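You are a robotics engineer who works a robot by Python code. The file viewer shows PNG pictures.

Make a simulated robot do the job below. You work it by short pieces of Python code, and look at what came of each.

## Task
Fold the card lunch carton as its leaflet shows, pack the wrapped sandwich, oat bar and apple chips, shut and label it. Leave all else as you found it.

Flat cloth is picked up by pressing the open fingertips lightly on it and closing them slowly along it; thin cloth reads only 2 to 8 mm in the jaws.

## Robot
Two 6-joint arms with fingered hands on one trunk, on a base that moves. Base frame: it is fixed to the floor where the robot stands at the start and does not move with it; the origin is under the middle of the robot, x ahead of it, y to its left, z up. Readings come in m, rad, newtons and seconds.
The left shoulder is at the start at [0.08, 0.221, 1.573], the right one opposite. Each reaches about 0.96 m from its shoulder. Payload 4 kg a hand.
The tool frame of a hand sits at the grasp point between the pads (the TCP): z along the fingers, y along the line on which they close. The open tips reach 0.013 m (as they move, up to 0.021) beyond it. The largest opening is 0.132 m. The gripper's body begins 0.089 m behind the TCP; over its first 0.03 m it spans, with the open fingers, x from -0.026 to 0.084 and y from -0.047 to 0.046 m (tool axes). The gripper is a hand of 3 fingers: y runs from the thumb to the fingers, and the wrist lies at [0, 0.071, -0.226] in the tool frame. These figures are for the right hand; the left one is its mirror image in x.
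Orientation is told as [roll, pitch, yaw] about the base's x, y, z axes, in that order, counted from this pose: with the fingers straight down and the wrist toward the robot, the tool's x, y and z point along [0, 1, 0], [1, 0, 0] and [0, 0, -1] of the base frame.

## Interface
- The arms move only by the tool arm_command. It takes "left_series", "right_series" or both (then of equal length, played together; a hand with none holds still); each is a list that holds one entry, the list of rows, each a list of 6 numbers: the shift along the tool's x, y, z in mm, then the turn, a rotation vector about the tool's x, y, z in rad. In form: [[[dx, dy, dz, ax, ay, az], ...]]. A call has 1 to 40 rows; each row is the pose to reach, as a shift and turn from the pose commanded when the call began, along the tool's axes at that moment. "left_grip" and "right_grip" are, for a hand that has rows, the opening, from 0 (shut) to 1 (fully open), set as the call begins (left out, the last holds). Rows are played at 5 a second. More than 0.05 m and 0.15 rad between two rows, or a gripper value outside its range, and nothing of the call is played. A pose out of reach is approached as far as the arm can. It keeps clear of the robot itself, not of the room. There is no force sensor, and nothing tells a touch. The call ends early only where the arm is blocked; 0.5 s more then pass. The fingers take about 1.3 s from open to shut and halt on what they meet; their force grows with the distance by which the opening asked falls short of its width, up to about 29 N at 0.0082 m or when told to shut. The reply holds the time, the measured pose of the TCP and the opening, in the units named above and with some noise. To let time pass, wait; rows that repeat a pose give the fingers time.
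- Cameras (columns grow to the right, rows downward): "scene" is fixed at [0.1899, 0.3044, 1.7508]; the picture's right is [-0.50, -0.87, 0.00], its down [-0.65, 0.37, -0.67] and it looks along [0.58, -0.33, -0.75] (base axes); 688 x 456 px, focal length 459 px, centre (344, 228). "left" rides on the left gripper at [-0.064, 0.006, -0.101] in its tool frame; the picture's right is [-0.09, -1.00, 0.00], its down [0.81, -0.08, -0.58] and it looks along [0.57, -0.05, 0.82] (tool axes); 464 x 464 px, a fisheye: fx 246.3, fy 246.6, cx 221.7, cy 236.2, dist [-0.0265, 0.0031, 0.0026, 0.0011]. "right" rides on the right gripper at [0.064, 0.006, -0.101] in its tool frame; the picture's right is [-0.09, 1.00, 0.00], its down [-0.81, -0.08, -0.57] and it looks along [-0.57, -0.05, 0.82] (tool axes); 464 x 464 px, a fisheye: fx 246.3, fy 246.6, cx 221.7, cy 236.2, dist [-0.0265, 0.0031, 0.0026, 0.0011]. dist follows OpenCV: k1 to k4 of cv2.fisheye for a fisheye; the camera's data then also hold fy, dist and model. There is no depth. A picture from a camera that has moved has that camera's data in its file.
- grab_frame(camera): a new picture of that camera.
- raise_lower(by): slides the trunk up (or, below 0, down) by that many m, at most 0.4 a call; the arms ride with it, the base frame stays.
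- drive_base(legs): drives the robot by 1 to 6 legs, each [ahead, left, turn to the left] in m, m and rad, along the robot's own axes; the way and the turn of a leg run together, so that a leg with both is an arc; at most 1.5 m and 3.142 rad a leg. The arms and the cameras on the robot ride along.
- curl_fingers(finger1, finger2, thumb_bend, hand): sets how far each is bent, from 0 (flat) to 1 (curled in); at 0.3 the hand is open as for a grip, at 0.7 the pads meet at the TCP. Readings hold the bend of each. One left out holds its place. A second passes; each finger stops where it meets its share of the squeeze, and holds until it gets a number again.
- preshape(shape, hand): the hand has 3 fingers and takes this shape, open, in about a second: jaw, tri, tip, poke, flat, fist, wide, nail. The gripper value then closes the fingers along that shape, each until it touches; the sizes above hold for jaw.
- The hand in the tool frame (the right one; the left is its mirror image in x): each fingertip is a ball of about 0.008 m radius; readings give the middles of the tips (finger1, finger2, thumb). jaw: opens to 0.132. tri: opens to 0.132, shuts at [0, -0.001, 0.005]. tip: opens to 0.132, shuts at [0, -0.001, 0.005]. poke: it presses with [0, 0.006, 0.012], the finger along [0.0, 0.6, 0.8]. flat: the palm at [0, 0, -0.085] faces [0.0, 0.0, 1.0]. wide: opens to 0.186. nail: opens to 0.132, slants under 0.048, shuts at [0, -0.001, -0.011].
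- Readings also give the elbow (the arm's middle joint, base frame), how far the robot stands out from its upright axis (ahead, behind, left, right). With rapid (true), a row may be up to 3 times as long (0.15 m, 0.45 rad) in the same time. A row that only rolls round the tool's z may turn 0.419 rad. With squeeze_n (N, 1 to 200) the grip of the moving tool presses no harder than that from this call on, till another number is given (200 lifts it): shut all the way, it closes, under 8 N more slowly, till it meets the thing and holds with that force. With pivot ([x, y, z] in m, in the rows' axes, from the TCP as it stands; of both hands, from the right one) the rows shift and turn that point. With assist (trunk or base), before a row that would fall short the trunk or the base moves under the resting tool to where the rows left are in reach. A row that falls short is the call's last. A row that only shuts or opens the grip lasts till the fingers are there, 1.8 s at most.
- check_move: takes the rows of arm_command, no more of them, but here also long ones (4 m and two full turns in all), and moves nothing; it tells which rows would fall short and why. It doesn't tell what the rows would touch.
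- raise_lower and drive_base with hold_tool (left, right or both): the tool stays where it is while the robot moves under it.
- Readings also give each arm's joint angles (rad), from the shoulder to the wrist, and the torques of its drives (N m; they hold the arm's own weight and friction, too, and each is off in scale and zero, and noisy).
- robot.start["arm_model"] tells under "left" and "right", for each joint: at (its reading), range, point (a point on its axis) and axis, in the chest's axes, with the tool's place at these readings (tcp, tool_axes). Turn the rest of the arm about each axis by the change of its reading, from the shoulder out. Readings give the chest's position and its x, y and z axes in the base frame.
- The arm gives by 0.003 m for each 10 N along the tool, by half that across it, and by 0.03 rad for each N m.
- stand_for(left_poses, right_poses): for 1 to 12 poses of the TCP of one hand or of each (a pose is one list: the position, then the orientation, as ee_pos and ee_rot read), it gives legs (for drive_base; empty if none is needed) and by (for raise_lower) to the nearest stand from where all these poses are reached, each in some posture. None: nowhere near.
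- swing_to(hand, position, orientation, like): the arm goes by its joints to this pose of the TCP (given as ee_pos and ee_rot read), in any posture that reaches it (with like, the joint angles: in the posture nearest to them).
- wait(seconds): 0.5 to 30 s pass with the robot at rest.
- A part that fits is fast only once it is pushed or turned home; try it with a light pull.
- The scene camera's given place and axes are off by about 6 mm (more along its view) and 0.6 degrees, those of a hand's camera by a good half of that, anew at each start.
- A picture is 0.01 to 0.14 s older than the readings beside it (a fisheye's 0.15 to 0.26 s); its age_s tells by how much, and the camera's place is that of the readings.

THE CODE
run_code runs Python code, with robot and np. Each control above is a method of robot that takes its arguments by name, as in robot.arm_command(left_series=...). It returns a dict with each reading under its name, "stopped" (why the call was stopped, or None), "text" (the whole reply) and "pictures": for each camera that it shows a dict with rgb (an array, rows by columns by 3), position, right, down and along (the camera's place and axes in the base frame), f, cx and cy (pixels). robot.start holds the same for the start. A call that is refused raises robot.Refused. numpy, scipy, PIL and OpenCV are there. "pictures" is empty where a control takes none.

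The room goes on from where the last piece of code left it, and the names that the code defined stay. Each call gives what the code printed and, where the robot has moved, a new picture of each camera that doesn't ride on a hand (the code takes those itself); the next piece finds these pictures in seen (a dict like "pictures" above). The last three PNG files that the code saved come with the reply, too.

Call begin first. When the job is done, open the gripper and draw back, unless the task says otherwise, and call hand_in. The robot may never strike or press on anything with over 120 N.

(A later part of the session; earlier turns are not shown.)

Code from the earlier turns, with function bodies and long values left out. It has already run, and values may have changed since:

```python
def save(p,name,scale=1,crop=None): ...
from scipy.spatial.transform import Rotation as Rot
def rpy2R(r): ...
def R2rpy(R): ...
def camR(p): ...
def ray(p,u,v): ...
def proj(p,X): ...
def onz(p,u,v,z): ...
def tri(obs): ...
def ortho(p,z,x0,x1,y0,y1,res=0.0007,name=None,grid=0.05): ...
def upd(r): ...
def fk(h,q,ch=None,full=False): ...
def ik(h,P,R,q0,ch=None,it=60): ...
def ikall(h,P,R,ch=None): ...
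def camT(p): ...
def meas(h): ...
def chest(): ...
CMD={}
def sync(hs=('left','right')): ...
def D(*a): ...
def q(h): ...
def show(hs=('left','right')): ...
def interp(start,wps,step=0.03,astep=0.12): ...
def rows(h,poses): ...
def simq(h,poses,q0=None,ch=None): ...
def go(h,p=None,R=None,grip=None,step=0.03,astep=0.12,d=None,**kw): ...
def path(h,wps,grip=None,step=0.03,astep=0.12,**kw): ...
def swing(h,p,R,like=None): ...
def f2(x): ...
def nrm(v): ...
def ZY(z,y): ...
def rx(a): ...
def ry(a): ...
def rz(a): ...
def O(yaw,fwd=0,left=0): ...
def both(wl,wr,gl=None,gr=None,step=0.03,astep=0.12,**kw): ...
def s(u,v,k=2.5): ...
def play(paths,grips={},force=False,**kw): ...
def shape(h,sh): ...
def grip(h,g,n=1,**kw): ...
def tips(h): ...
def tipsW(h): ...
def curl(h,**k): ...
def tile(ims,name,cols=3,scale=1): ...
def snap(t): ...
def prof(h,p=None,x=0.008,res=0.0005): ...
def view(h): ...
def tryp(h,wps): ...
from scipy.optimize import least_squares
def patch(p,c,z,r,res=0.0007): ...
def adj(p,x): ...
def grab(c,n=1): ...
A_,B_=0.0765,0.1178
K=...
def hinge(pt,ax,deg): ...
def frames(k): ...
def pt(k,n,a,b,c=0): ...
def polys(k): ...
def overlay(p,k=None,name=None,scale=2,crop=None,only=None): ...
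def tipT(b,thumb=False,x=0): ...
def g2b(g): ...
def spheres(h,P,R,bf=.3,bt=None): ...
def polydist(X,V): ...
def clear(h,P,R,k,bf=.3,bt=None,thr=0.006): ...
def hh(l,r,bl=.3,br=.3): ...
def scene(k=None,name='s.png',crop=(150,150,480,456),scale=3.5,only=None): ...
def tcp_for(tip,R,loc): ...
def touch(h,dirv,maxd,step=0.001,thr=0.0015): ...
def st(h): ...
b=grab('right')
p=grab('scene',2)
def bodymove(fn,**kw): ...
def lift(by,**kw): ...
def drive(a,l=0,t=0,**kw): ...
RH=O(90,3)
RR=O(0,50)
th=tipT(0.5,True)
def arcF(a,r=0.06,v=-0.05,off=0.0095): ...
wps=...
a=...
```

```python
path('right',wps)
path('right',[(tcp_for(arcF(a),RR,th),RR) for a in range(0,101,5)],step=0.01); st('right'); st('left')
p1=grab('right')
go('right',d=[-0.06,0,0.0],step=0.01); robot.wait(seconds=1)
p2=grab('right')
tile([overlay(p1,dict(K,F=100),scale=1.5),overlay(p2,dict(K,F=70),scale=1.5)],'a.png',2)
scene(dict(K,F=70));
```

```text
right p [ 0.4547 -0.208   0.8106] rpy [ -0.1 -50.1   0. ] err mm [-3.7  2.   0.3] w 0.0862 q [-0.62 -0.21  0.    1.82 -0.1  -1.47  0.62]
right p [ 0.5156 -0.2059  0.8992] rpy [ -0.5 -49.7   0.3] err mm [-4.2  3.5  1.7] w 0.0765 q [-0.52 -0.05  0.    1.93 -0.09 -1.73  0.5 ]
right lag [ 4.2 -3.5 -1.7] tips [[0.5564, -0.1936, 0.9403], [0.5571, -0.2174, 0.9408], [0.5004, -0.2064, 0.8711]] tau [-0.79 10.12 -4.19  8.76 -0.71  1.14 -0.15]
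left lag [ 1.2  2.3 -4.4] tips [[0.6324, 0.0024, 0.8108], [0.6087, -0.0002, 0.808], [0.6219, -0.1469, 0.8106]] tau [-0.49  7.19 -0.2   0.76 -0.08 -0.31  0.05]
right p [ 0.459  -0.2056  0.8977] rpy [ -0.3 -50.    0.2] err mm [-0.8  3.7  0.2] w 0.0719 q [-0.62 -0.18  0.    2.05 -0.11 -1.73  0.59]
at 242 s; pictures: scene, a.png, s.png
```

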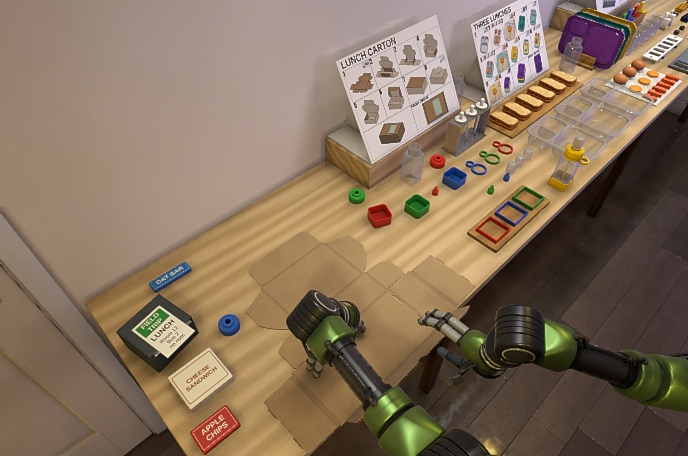

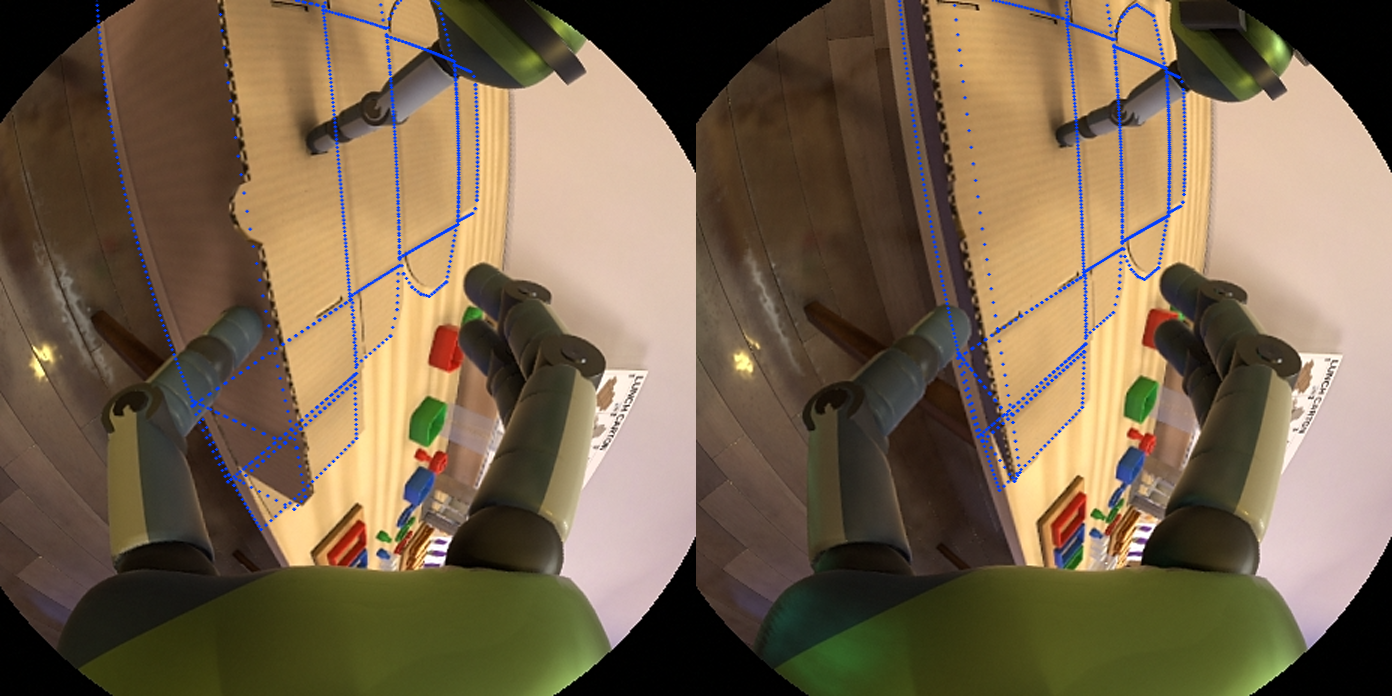

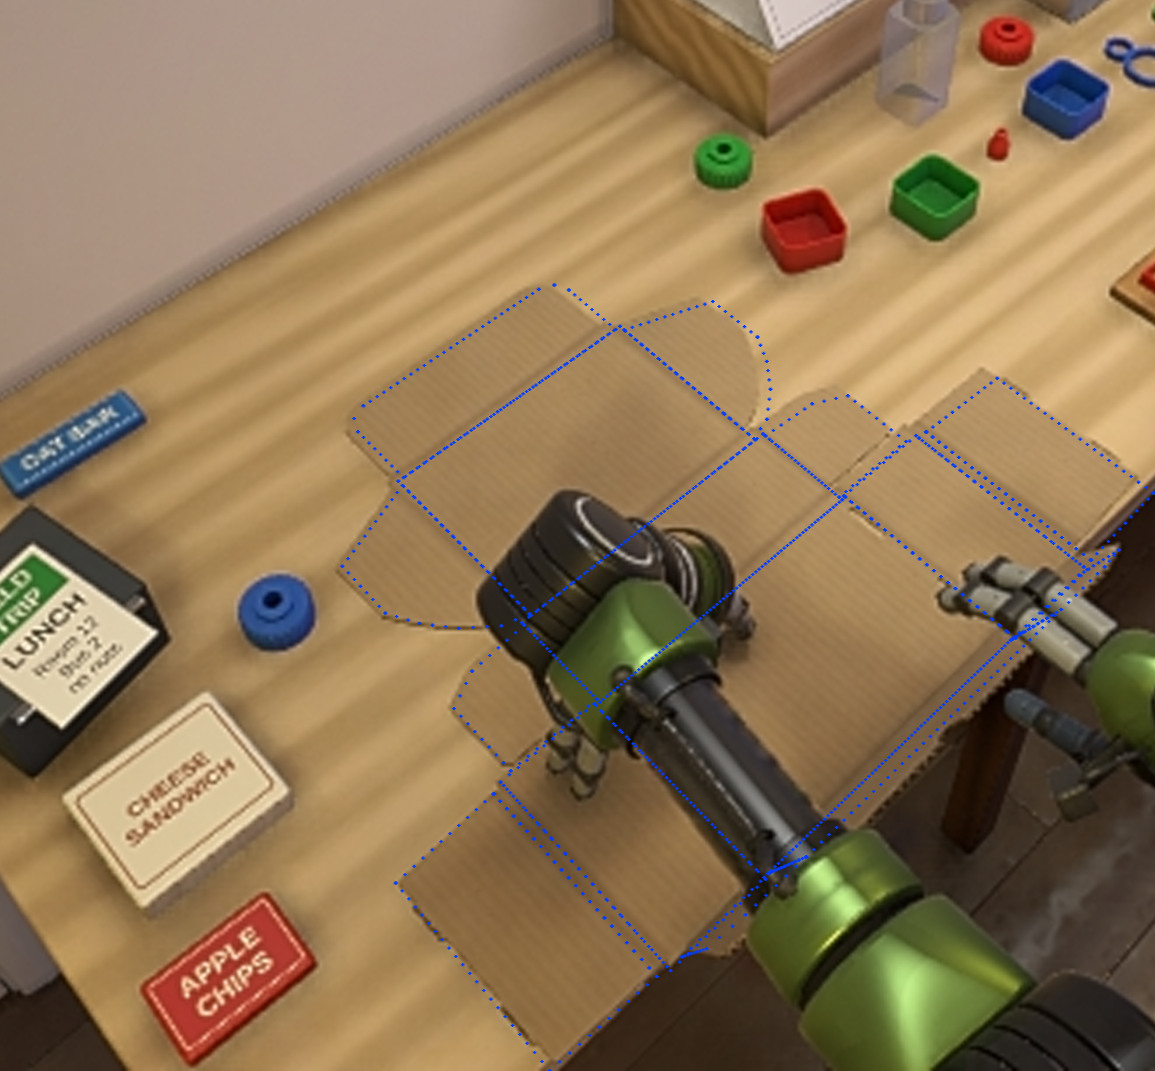

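```python
def fit(k,keys,obs,prior=None,show_=True):
    # obs: (p,panel,(a,b),(u,v)) point or (p,panel,((a,b),(a2,b2)),(u,v)) point on an edge
    sc=np.array([0.001 if n in 'xyz' else 1 for n in keys])
    def res(x):
        kk=dict(k); kk.update({n:k[n]+v*s_ for n,v,s_ in zip(keys,x,sc)}); f=frames(kk); r=[]
        for p,n,ab,uv in obs:
            ab=np.array(ab,float)
            if ab.ndim==1: r+=list(proj(p,(f[n]@np.r_[ab,0,1])[:3])-uv)
            else:
                a,b=[(f[n]@np.r_[e,0,1])[:3] for e in ab]; o,d=ray(p,*uv); nn=nrm(np.cross(a-o,b-o)); r.append(nn@d*p['f'])
        return np.r_[r,x*0.01]
    so=least_squares(res,np.zeros(len(keys))); kk=dict(k); kk.update({n:round(float(k[n]+v*s_),4) for n,v,s_ in zip(keys,so.x,sc)})
    if show_: print({n:kk[n] for n in keys},'res',so.fun[:-len(keys)].round(1))
    return kk
K.update(x=0.5775,y=-0.1585,yaw=1.2,F=58)
go('left',d=[0,0,-0.002],quiet=True)
path('right',[(tcp_for(arcF(a,0.062,-0.028),RR,th),RR) for a in [50]+list(range(55,141,5))],step=0.012); st('right'); st('left')
robot.wait(seconds=1.0)
p1=grab('right')
path('right',[(tcp_for(arcF(a,0.068,-0.028,0.012),RR,th),RR) for a in range(135,64,-10)],step=0.012); robot.wait(seconds=1)
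p2=grab('right')
tile([overlay(p1,dict(K,F=135),scale=1.5),overlay(p2,dict(K,F=90),scale=1.5)],'a.png',2)
scene(dict(K,F=90));
```

```text
right p [ 0.5615 -0.1843  0.8853] rpy [ -0.3 -49.3   0.5] err mm [-4.8  2.9  1.4] w 0.0742 q [-0.51  0.08  0.    1.74 -0.08 -1.68  0.49]
right lag [ 4.8 -2.9 -1.4] tips [[0.6025, -0.1719, 0.9262], [0.6033, -0.1957, 0.9266], [0.5465, -0.184, 0.8569]] tau [ 0.61 12.69 -3.96  7.49 -0.82  1.49 -0.18]
left lag [ 1.3  2.5 -6.1] tips [[0.6331, 0.0015, 0.8102], [0.6093, 0.0016, 0.8095], [0.6215, -0.1471, 0.8103]] tau [ 0.16  5.67 -0.13 -0.06 -0.33 -0.67  0.23]
right p [ 0.484  -0.1847  0.8932] rpy [ -0.4 -50.    0.2] err mm [-1.4  4.2 -0.1] w 0.0717 q [-0.62 -0.1   0.    1.96 -0.11 -1.72  0.6 ]
at 253 s; pictures: scene, a.png, s.png
```

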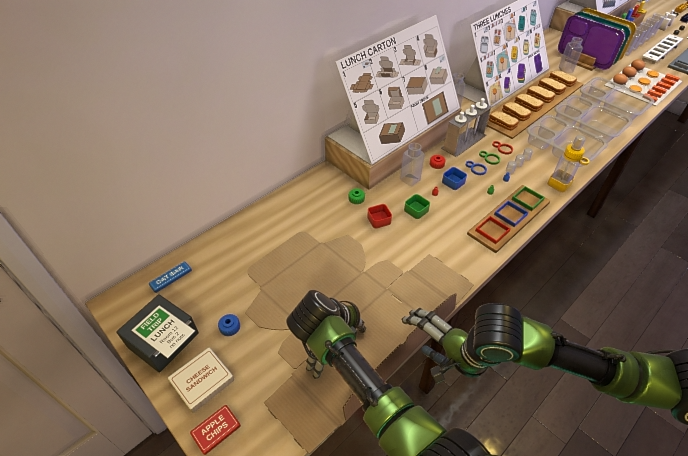

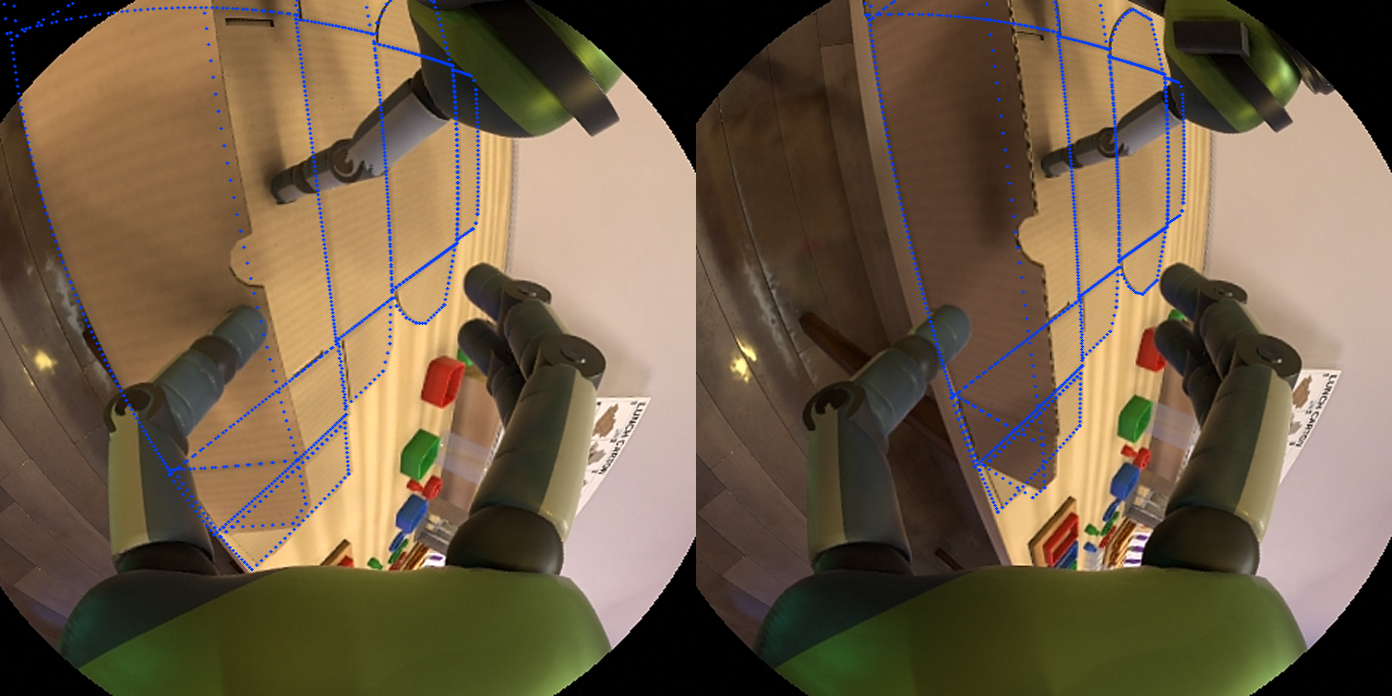

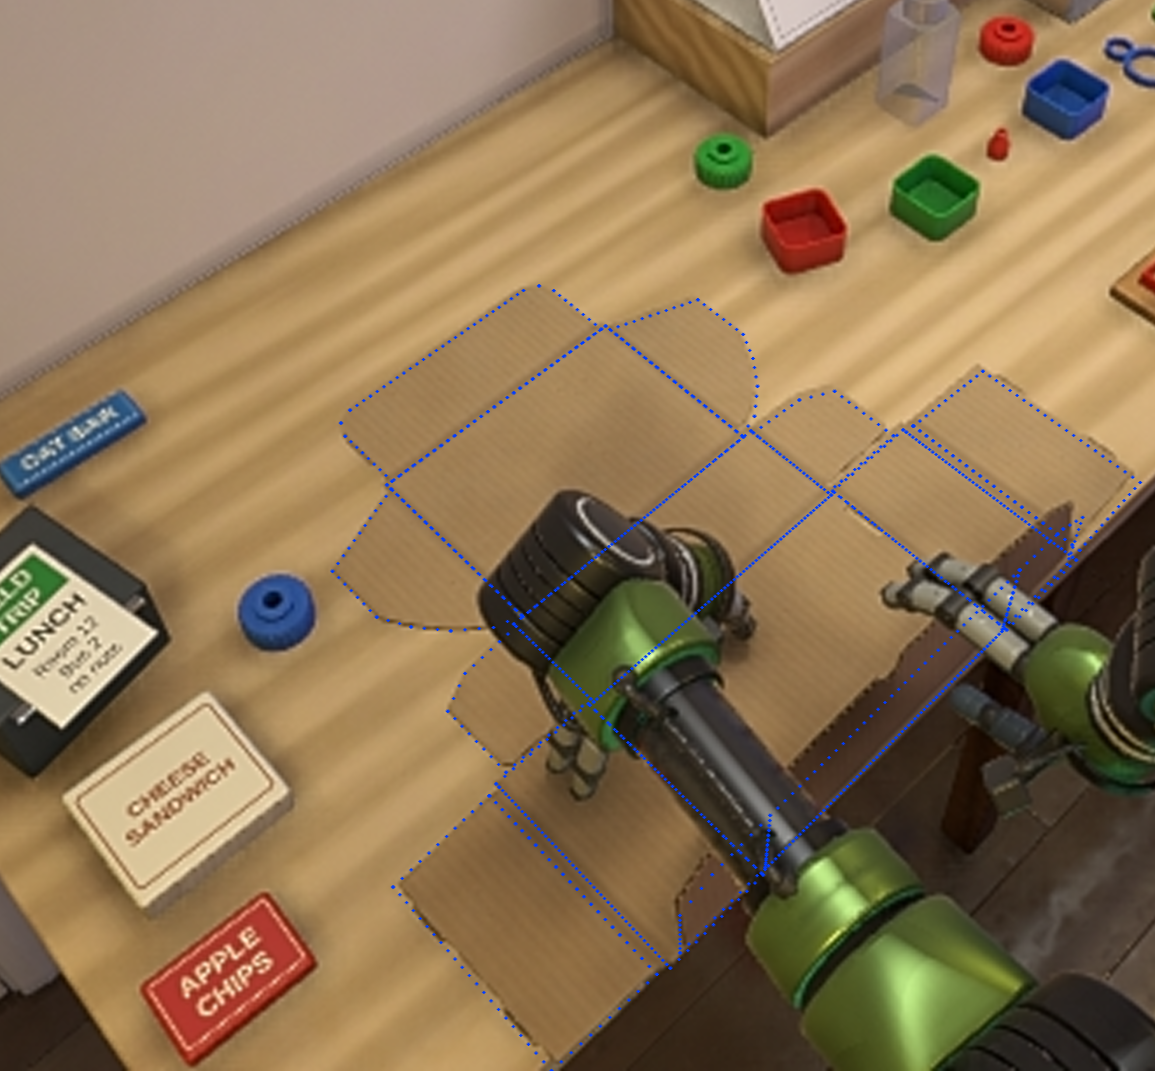

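```python
K.update(x=0.579,y=-0.1585,yaw=1.5,F=100)
curl('right',finger1=0.1,finger2=0.1)
go('right',d=[-0.06,-0.10,0.0],quiet=True)
go('left',d=[0,0,0.02],quiet=True)
go('left',[0.60,-0.175,0.826],O(90,-3),grip=0.3)
for u in (0.55,0.54,0.53,0.52): print(u,clear('left',np.array([u,-0.175,0.826]),O(90,-3),K,.58))
go('left',[0.545,-0.175,0.826],quiet=True,step=0.02)
go('left',[0.518,-0.175,0.826],step=0.004)
go('left',[0.56,-0.175,0.83],quiet=True,step=0.02)
go('left',[0.70,-0.09,0.88],O(90,10),grip=0.9)
p=scene(K)
```

```text
left p [ 0.5944 -0.1773  0.821 ] rpy [ 3.   0.1 90. ] err mm [-5.6 -2.3 -5. ] w 0.0473 q [-0.3   0.49  0.    1.06  0.69 -1.4   1.83]
0.55 {}
0.54 {'F': ('f2p', 5)}
0.53 {'F': ('f2p', -5)}
0.52 {'F': ('f2d', -9)}
left p [ 0.5148 -0.1755  0.822 ] rpy [ 2.9  0.1 90. ] err mm [-3.2 -0.5 -4. ] w 0.0383 q [-0.35  0.25  0.    1.41  0.67 -1.46  1.94]
left p [ 0.6971 -0.0891  0.876 ] rpy [-9.6  0.2 89.9] err mm [-2.9  0.9 -4. ] w 0.1183 q [-0.13  0.58  0.    1.06  0.68 -1.4   1.61]
at 264 s; pictures: scene, s.png
```

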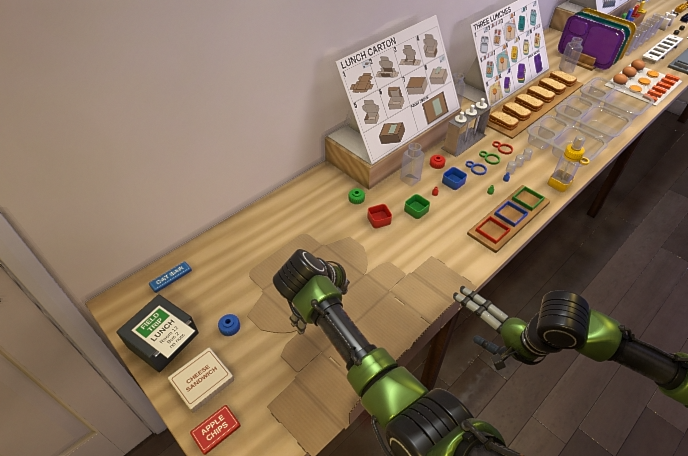

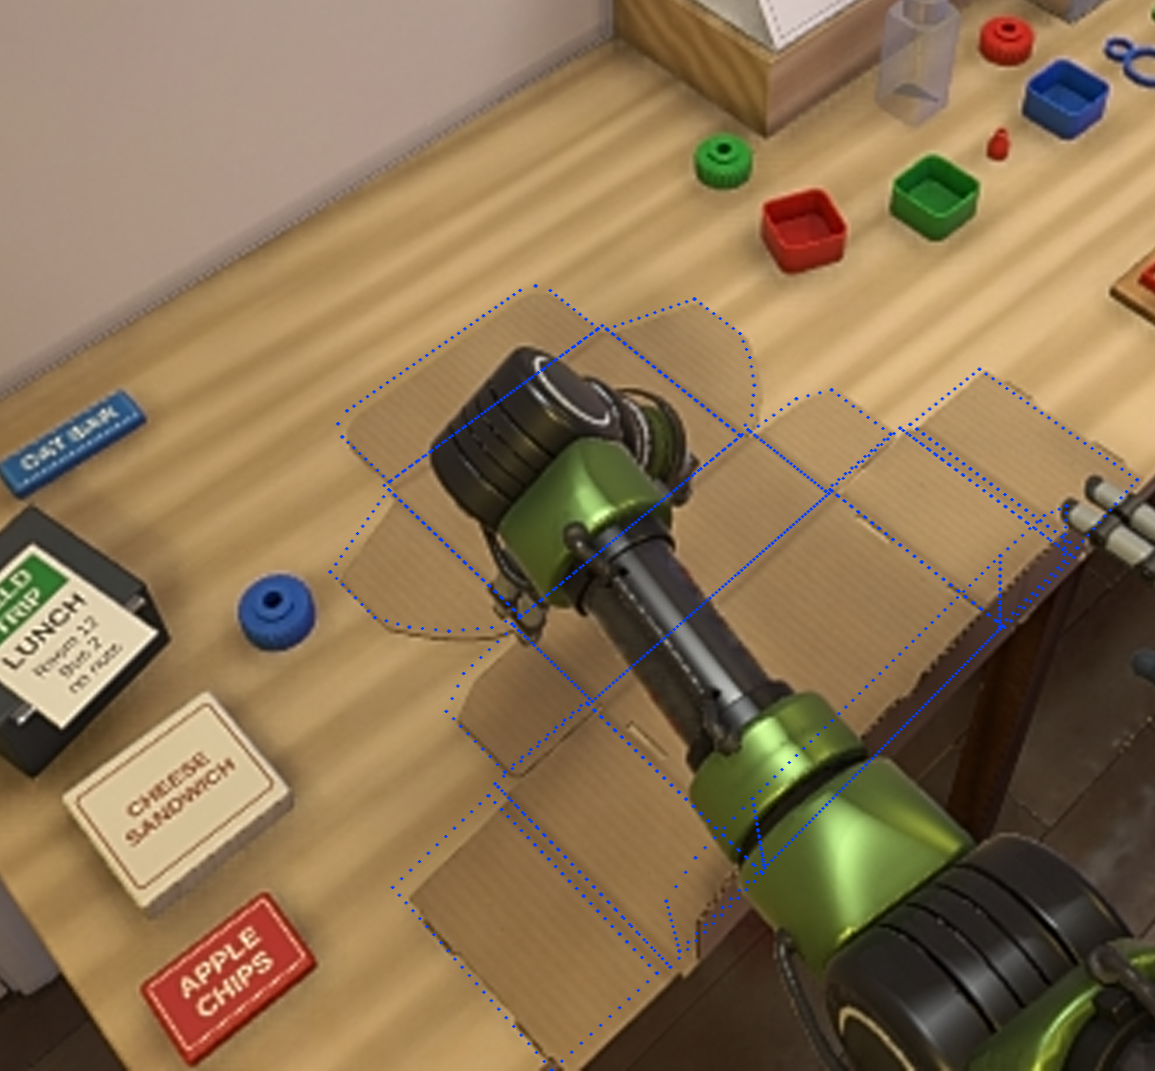

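```python
def sp(u,v,crop=(150,150),scale=3.5): return np.array([(u+.5)/scale-.5+crop[0],(v+.5)/scale-.5+crop[1]])
K=fit(K,['x','y','yaw'],[(p,'bL',(.0715,B_+.163),sp(410,900)),(p,'dL',(A_+.198,.177),sp(340,580)),(p,'bR',(.0715,-B_-.163),sp(986,373)),(p,'dR',(A_+.198,-.177),sp(697,302))])
def resync(h,a=0.6):
    pm,Rm=meas(h); pc,Rc=CMD[h]
    CMD[h]=(pc+a*(pm-pc),Rc@Rot.from_rotvec(a*Rot.from_matrix(Rc.T@Rm).as_rotvec()).as_matrix())
resync('left',0.8); resync('right',0.6)
def Krev(a):
    k=dict(K,B=a,pitch=a); h0=pt(K,'base',A_,0); h1=pt(k,'base',A_,0)
    k['x']+=h0[0]-h1[0];k['y']+=h0[1]-h1[1];k['z']+=h0[2]-h1[2]; return k
PL=np.array([0.708,-0.07,0.811]); RH=O(90,-3)
print(tryp('left',[(PL,RH)]))
for a in range(0,81,10):
    k=Krev(a); P_=tcp_for(pt(k,'base',-A_+0.008,-0.03,-0.0095),RR,th)
    print(a,P_,clear('right',P_,RR,k,.1,.5),hh((PL,RH),(P_,RR),.3,.1),clear('left',PL,RH,k),ik('right',P_,RR,[-.5,0,0,2,0,-1.7,.5])[0].round(2))
```

```text
{'x': 0.5704, 'y': -0.1623, 'yaw': 2.3326} res [-0.3 -0.2 -0.2  0.6 -0.  -0.7  0.6  0.3]
(np.float64(0.0255), array([-0.09,  0.83,  0.  ,  0.44,  0.7 , -1.32,  1.49]))
0 [ 0.5265 -0.1951  0.8273] {'base': ('thd', -2), 'F': ('thd', -2), 'table': ('thtip', -1)} (125, 'palm', 'f1tip') {'B': ('thtip', -3), 'eBL': ('f2tip', -2), 'table': ('f1tip', -3)} [-0.53 -0.03  0.    1.69 -0.09 -1.51  0.52]
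10 [ 0.5271 -0.195   0.8526] {'base': ('thd', -1), 'F': ('thd', -1)} (124, 'palm', 'f1tip') {'B': ('thtip', -3), 'eBL': ('f2tip', -2), 'table': ('f1tip', -3)} [-0.53 -0.03  0.    1.76 -0.09 -1.58  0.52]
20 [ 0.532  -0.1948  0.8774] {'base': ('thd', 0), 'F': ('thd', 0)} (122, 'palm', 'f1tip') {'B': ('thtip', -3), 'eBL': ('f2tip', -2), 'table': ('f1tip', -3)} [-0.52 -0.01  0.    1.82 -0.09 -1.65  0.5 ]
30 [ 0.5412 -0.1945  0.901 ] {'base': ('thd', 1), 'F': ('thd', 1)} (121, 'palm', 'f1tip') {'B': ('thtip', -3), 'eBL': ('f2tip', -2), 'table': ('f1tip', -3)} [-0.51  0.02  0.    1.85 -0.08 -1.72  0.49]
40 [ 0.5543 -0.1939  0.9227] {'base': ('thtip', 2), 'F': ('thd', 3)} (121, 'palm', 'f1tip') {'B': ('thtip', -3), 'eBL': ('f2tip', -2), 'table': ('f1tip', -3)} [-0.49  0.06  0.    1.86 -0.08 -1.77  0.47]
50 [ 0.571  -0.1933  0.9417] {'base': ('thtip', 1), 'F': ('thd', 4)} (119, 'neck', 'f1tip') {'B': ('thtip', -3), 'eBL': ('f2tip', -2), 'table': ('f1tip', -3)} [-0.48  0.12  0.    1.86 -0.08 -1.82  0.45]
60 [ 0.5907 -0.1924  0.9576] {'base': ('thtip', 2), 'F': ('thtip', 4)} (116, 'neck', 'f1tip') {'B': ('thtip', -3), 'eBL': ('f2tip', -2), 'table': ('f1tip', -3)} [-0.46  0.17  0.    1.83 -0.08 -1.85  0.43]
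70 [ 0.6129 -0.1915  0.9698] {'base': ('thtip', 2), 'F': ('thtip', 4)} (114, 'neck', 'f1tip') {'B': ('thtip', -3), 'eBL': ('f2tip', -2), 'table': ('f1tip', -3)} [-0.44  0.24  0.    1.79 -0.08 -1.86  0.41]
80 [ 0.6369 -0.1906  0.9779] {'base': ('thtip', 2), 'F': ('thtip', 4)} (113, 'neck', 'f1tip') {'F': ('neck', -16), 'B': ('thtip', -3), 'eFL': ('neck', -9), 'eBL': ('f2tip', -2), 'table': ('f1tip', -3)} [-0.42  0.3   0.    1.72 -0.07 -1.86  0.39]
at 264 s; pictures: none, as the robot has not moved
```

```python
def armclear(h,qq,k,thr=0.01):
    _,_,pts,_=fk(h,qq,None,True); e,w=pts[3],pts[5]; L=np.linalg.norm(w-e)
    S=np.array([[*(w+(e-w)*t/L),0.055 if (t<0.09 or t>0.2) else 0.038] for t in np.arange(0,L+.01,0.025)]); out={}
    for n,V in polys(k).items():
        d=polydist(S[:,:3],V)-S[:,3]
        if d.min()<thr: out[n]=('arm',round(d.min()*1000))
    return out
go('left',d=[-0.05,0,0],quiet=True); go('right',d=[0.02,0,0.05],quiet=True)
drive(0.05)
go('left',[PL[0],PL[1],0.835],RH,grip=1.0); resync('left')
go('left',PL+[0,0,-0.002],RH,step=0.006); st('left')
print(armclear('left',q('left'),Krev(68)))
RR=O(0,56)
def basepush(a,off=0.0095,dx=0.007): return tcp_for(pt(Krev(a),'base',-A_+dx,-0.02,-off),RR,th)
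path('right',[(basepush(0)+[-0.05,-0.04,0.04],RR),(basepush(0)+[-0.04,0,-0.015],RR)]); resync('right')
path('right',[(basepush(0)+[-0.002,0,-0.012],RR)],step=0.01); st('right')
overlay(grab('right'),K,'a.png',2);
```

```text
chest [ 0.0526 -0.1612  1.4088] heading [0.0842, -0.1445, 0.231]
left p [ 0.7068 -0.0713  0.834 ] rpy [ 3.3  0.1 90. ] err mm [-1.2 -1.3 -1. ] w 0.1318 q [-0.1   0.63  0.    0.85  0.7  -1.48  1.63]
left p [ 0.7107 -0.0709  0.8136] rpy [ 3.1  0.2 89.9] err mm [ 2.7 -0.9  4.6] w 0.1318 q [-0.1   0.68  0.    0.7   0.71 -1.4   1.56]
left lag [-2.7  0.9 -4.6] tips [[0.7226, 0.0031, 0.8076], [0.6985, 0.0043, 0.808], [0.7106, -0.1461, 0.8102]] tau [ 0.88 14.93 -0.2   3.68 -0.12  0.85 -0.18]
{}
right p [ 0.4826 -0.1857  0.8159] rpy [ -0.1 -56.    0.2] err mm [ 1.3 -0.5  1.4] w 0.1081 q [-0.77 -0.26  0.    1.83 -0.2  -1.38  0.78]
right p [ 0.5123 -0.1841  0.8188] rpy [ -0.1 -54.9   0.3] err mm [-7.   1.   1.3] w 0.1123 q [-0.69 -0.19  0.    1.79 -0.16 -1.4   0.69]
right lag [ 7.  -1.  -1.3] tips [[0.5616, -0.1713, 0.8996], [0.5625, -0.1963, 0.8999], [0.4996, -0.1841, 0.7886]] tau [ 2.9  11.37 -4.15  8.88 -2.4   2.54 -0.13]
at 274 s; pictures: scene, a.png
```

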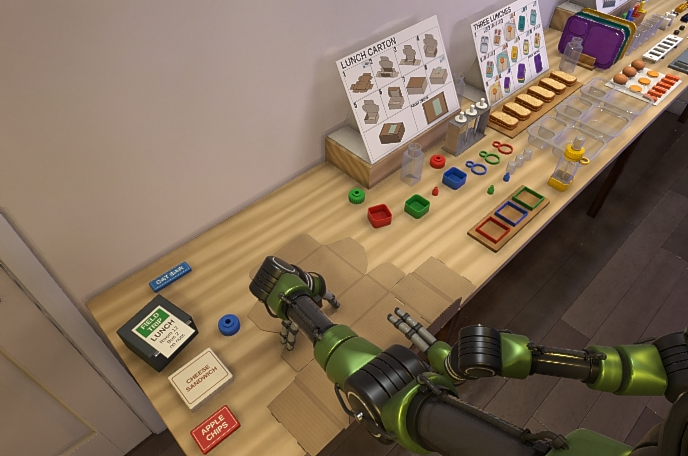

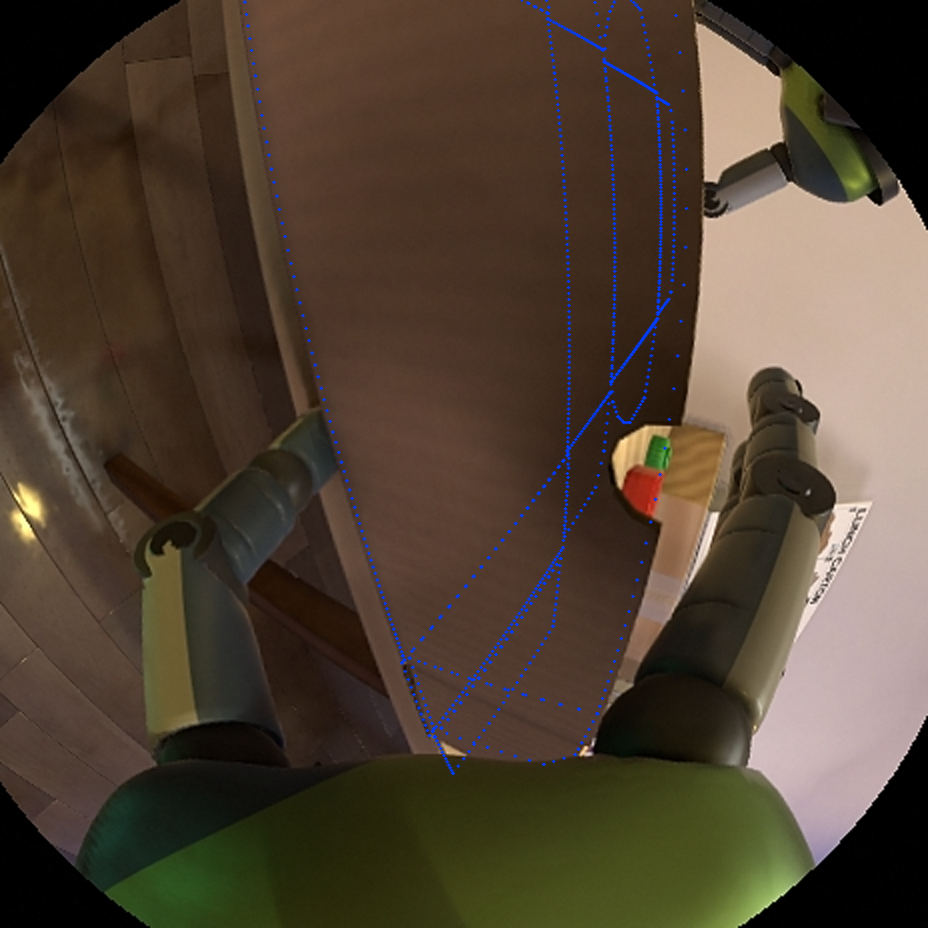

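```python
go('right',d=[-0.0085,0,0],quiet=True); st('right')
go('right',d=[0,0,0.035],step=0.005,quiet=True); st('right')
go('right',d=[0.012,0,0.006],step=0.004,quiet=True); st('right'); st('left')
overlay(grab('right'),Krev(13),'a.png',2); scene(Krev(13));
```

```text
right lag [ 0.9 -1.8  0.3] tips [[0.5586, -0.1705, 0.8983], [0.5595, -0.1955, 0.8987], [0.4989, -0.1835, 0.7893]] tau [-1.4   6.46 -4.02  8.54 -0.9   1.13 -0.15]
right lag [-2.1 -0.9  1.3] tips [[0.5604, -0.1715, 0.933], [0.5614, -0.1965, 0.9333], [0.5023, -0.1844, 0.8231]] tau [-2.22  5.62 -4.14  8.93 -0.44  0.53 -0.13]
right lag [-1.2 -0.8  0.2] tips [[0.572, -0.1716, 0.9399], [0.5728, -0.1966, 0.9402], [0.5132, -0.1845, 0.8303]] tau [-0.76  6.77 -3.87  8.71 -0.65  0.6  -0.2 ]
left lag [-4.1  0.5 -6.1] tips [[0.7238, 0.0036, 0.8093], [0.6998, 0.0033, 0.8109], [0.7123, -0.1454, 0.8109]] tau [ 1.02 13.58  0.01  3.04 -0.19  0.69 -0.23]
at 278 s; pictures: scene, a.png, s.png
```

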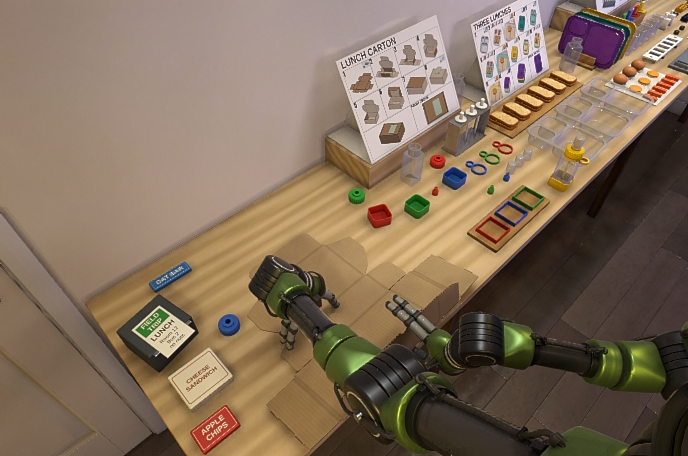

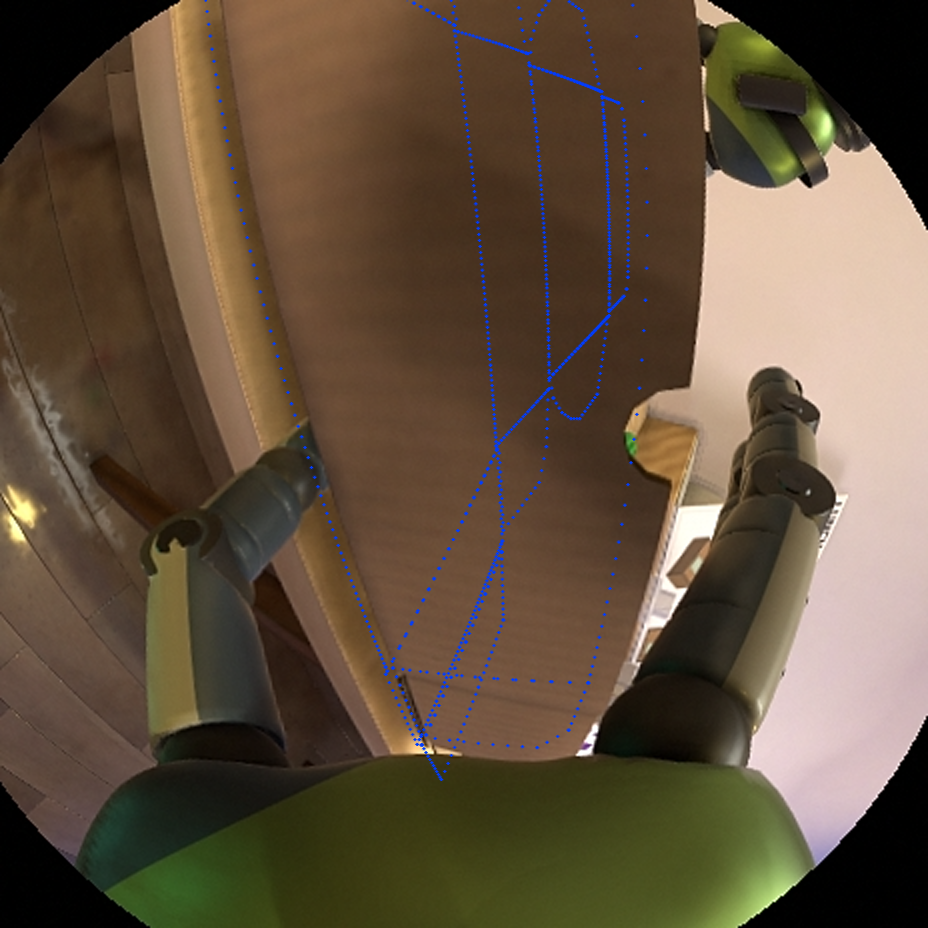

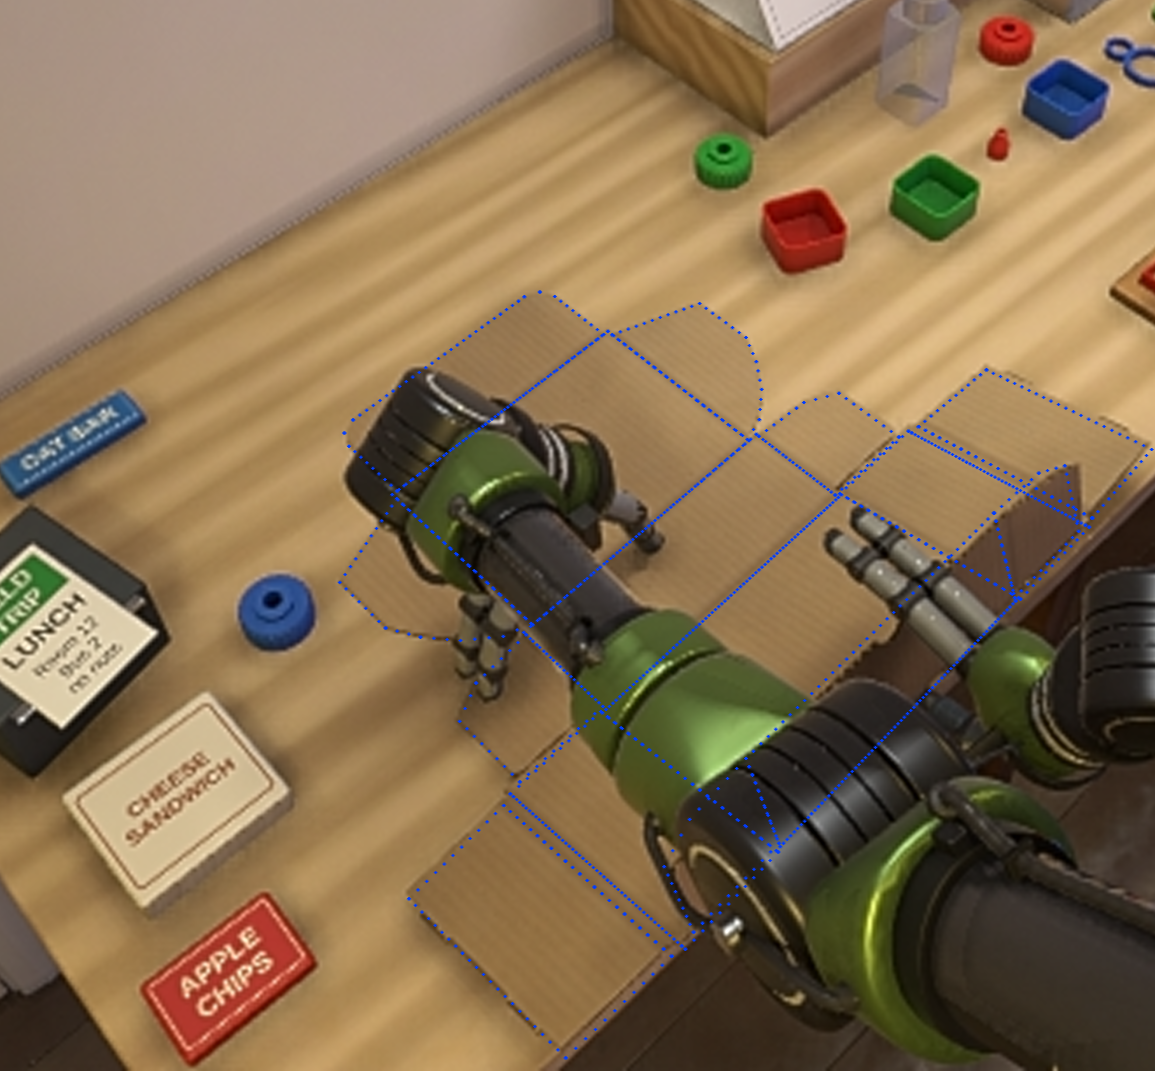

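```python
path('right',[(basepush(a,dx=0.018),RR) for a in range(18,72,4)],step=0.012); st('right'); st('left')
scene(Krev(70),'a.png'); robot.wait(seconds=1)
path('right',[(basepush(a,dx=0.018),RR) for a in range(66,9,-4)],step=0.012); st('right')
overlay(grab('right'),Krev(20),'b.png',1.5); scene(Krev(20));
```

```text
right p [ 0.6142 -0.1799  0.9618] rpy [ -0.1 -55.8   0.3] err mm [ 2.1  1.5 -0.8] w 0.1115 q [-0.54  0.07  0.    1.94 -0.14 -1.77  0.49]
right lag [-2.1 -1.5  0.8] tips [[0.6622, -0.1671, 1.0434], [0.6631, -0.1921, 1.0437], [0.6029, -0.1802, 0.9324]] tau [-0.41 11.92 -4.18  8.56 -0.61  0.9  -0.2 ]
left lag [-4.1  1.2 -7.9] tips [[0.7236, 0.003, 0.811], [0.6995, 0.0026, 0.8125], [0.7126, -0.1461, 0.8128]] tau [ 0.4  10.19 -0.18  1.55 -0.23  0.63 -0.2 ]
right p [ 0.5347 -0.1831  0.8543] rpy [  0.1 -56.    0.3] err mm [2.1 1.6 1.2] w 0.1094 q [-0.66 -0.16  0.    1.86 -0.17 -1.48  0.65]
right lag [-2.1 -1.6 -1.2] tips [[0.5815, -0.1714, 0.9374], [0.5818, -0.1944, 0.9414], [0.5249, -0.1826, 0.8274]] tau [-1.36  4.91 -4.28  7.48 -0.22  0.17 -0.21]
at 286 s; pictures: scene, a.png, b.png, s.png
```

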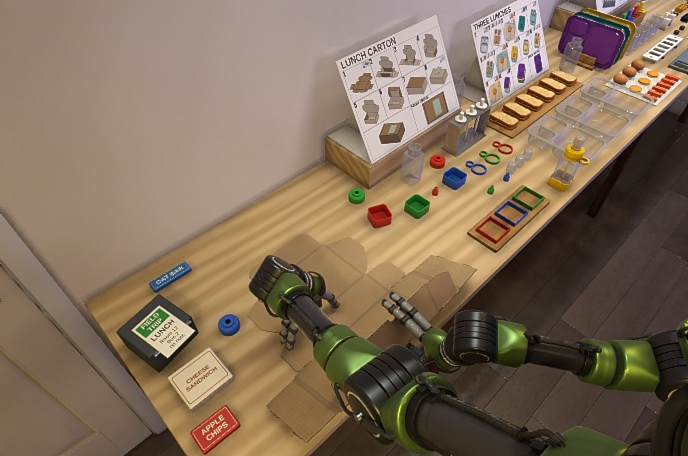

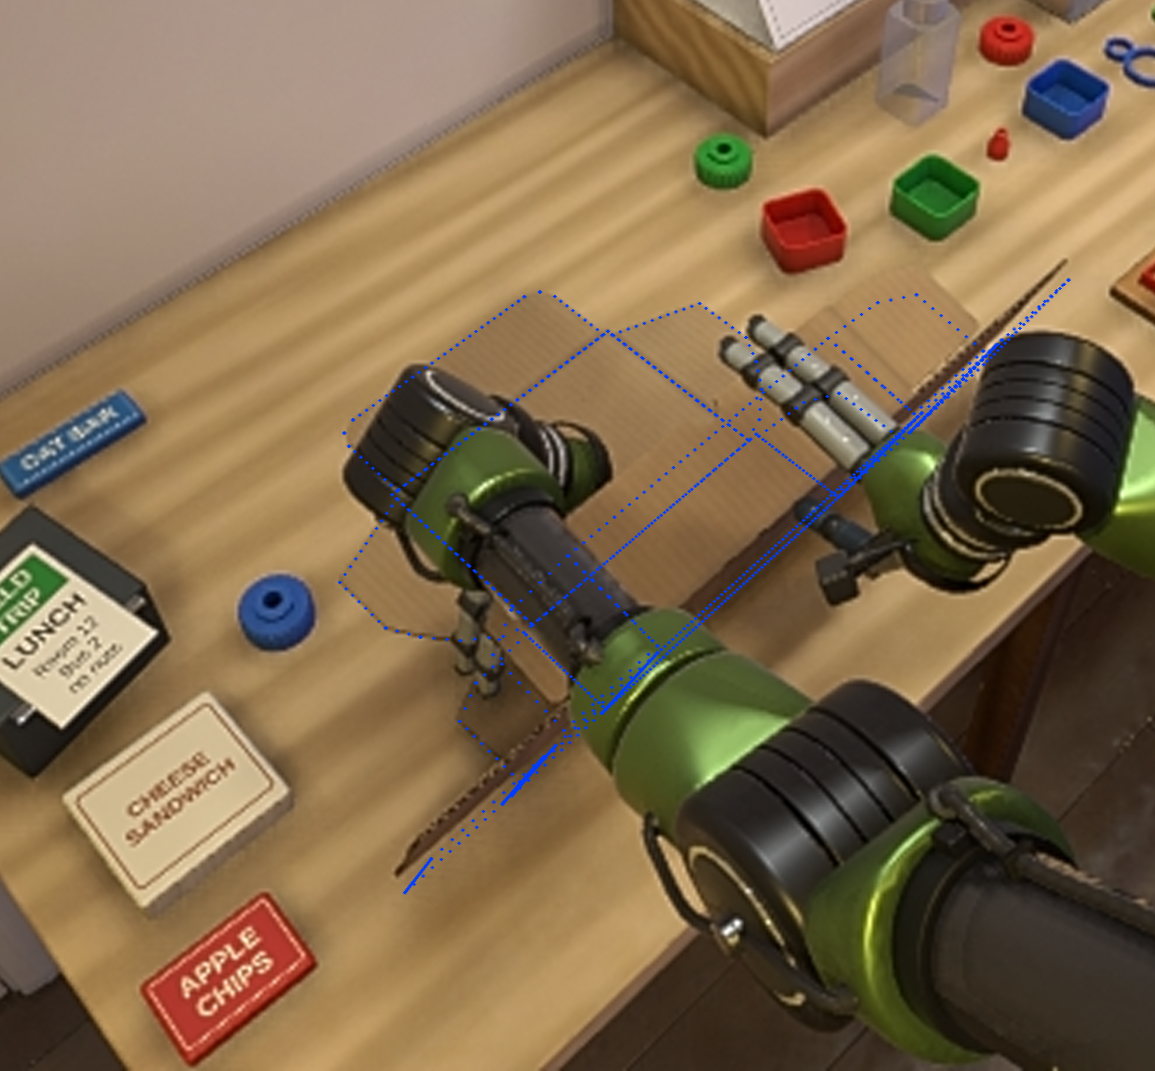

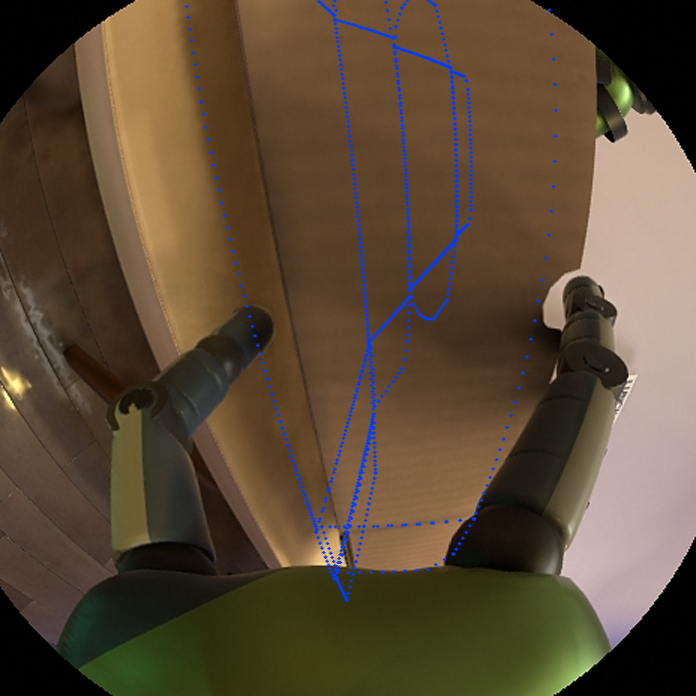

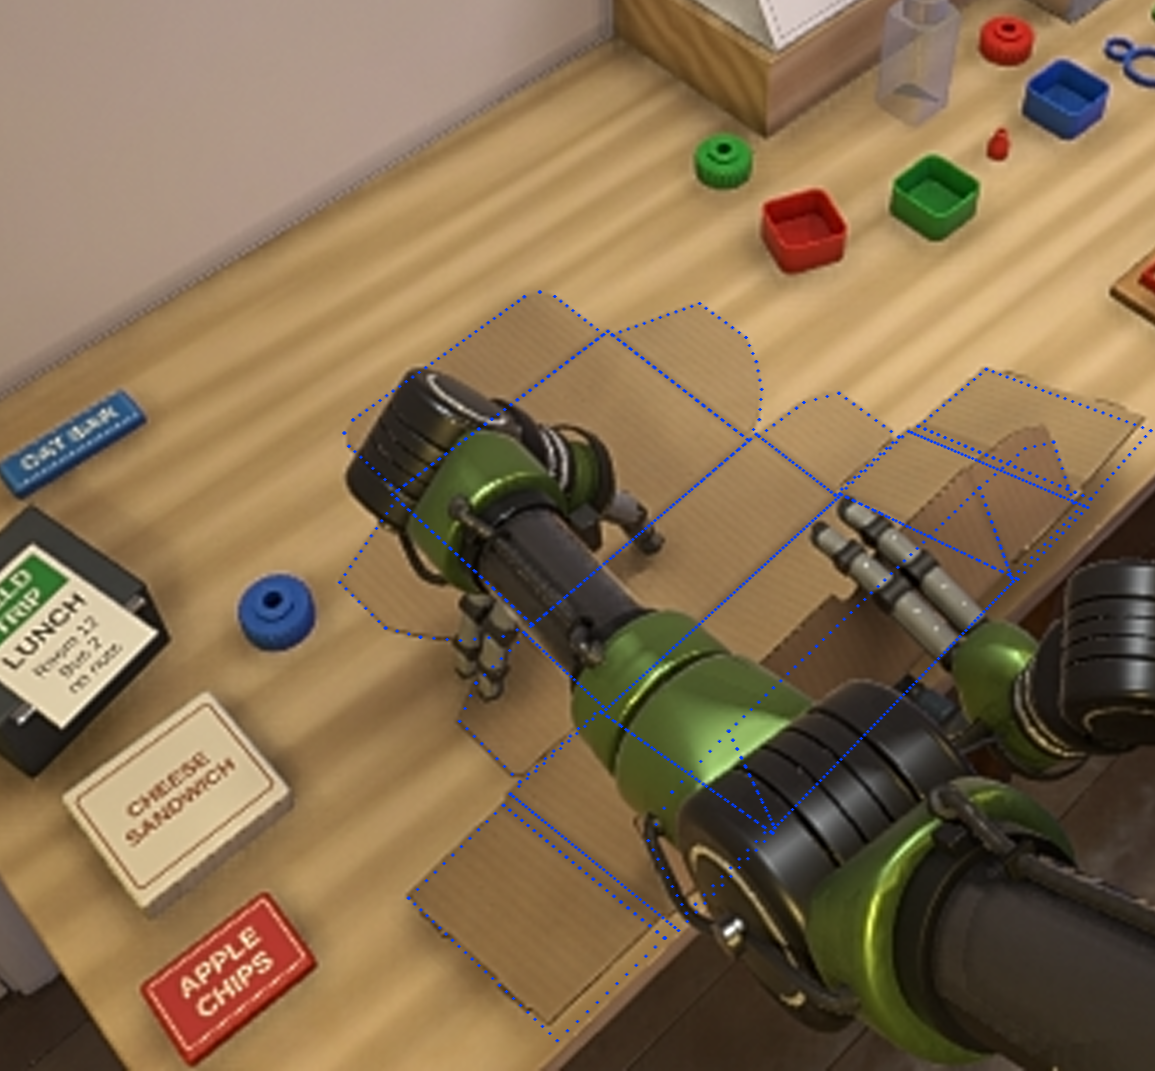

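```python
path('right',[(CMD['right'][0]+[-0.05,0,0.0],RR),([0.50,-0.40,0.93],O(-30,60))]); resync('right')
go('left',d=[0,0,0.012],step=0.004,quiet=True)
go('left',d=[0,0,0.05],step=0.008,quiet=True)
go('left',[0.70,0.06,0.97],O(90,25,-20)); resync('left')
robot.wait(seconds=1); scene(Krev(27))
overlay(grab('left'),Krev(27),'a.png',2);
```

```text
right p [ 0.5018 -0.3992  0.9289] rpy [ 40.6 -48.5 -49. ] err mm [ 1.8  0.8 -1.1] w 0.1089 q [ 0.25 -0.45  0.    2.26  0.42 -1.48  0.13]
left p [0.7024 0.0588 0.9724] rpy [-24.9  20.   90.1] err mm [ 2.4 -1.2  2.4] w 0.132 q [ 0.28  0.33  0.    1.57  1.12 -1.63  1.45]
at 294 s; pictures: scene, s.png, a.png
```

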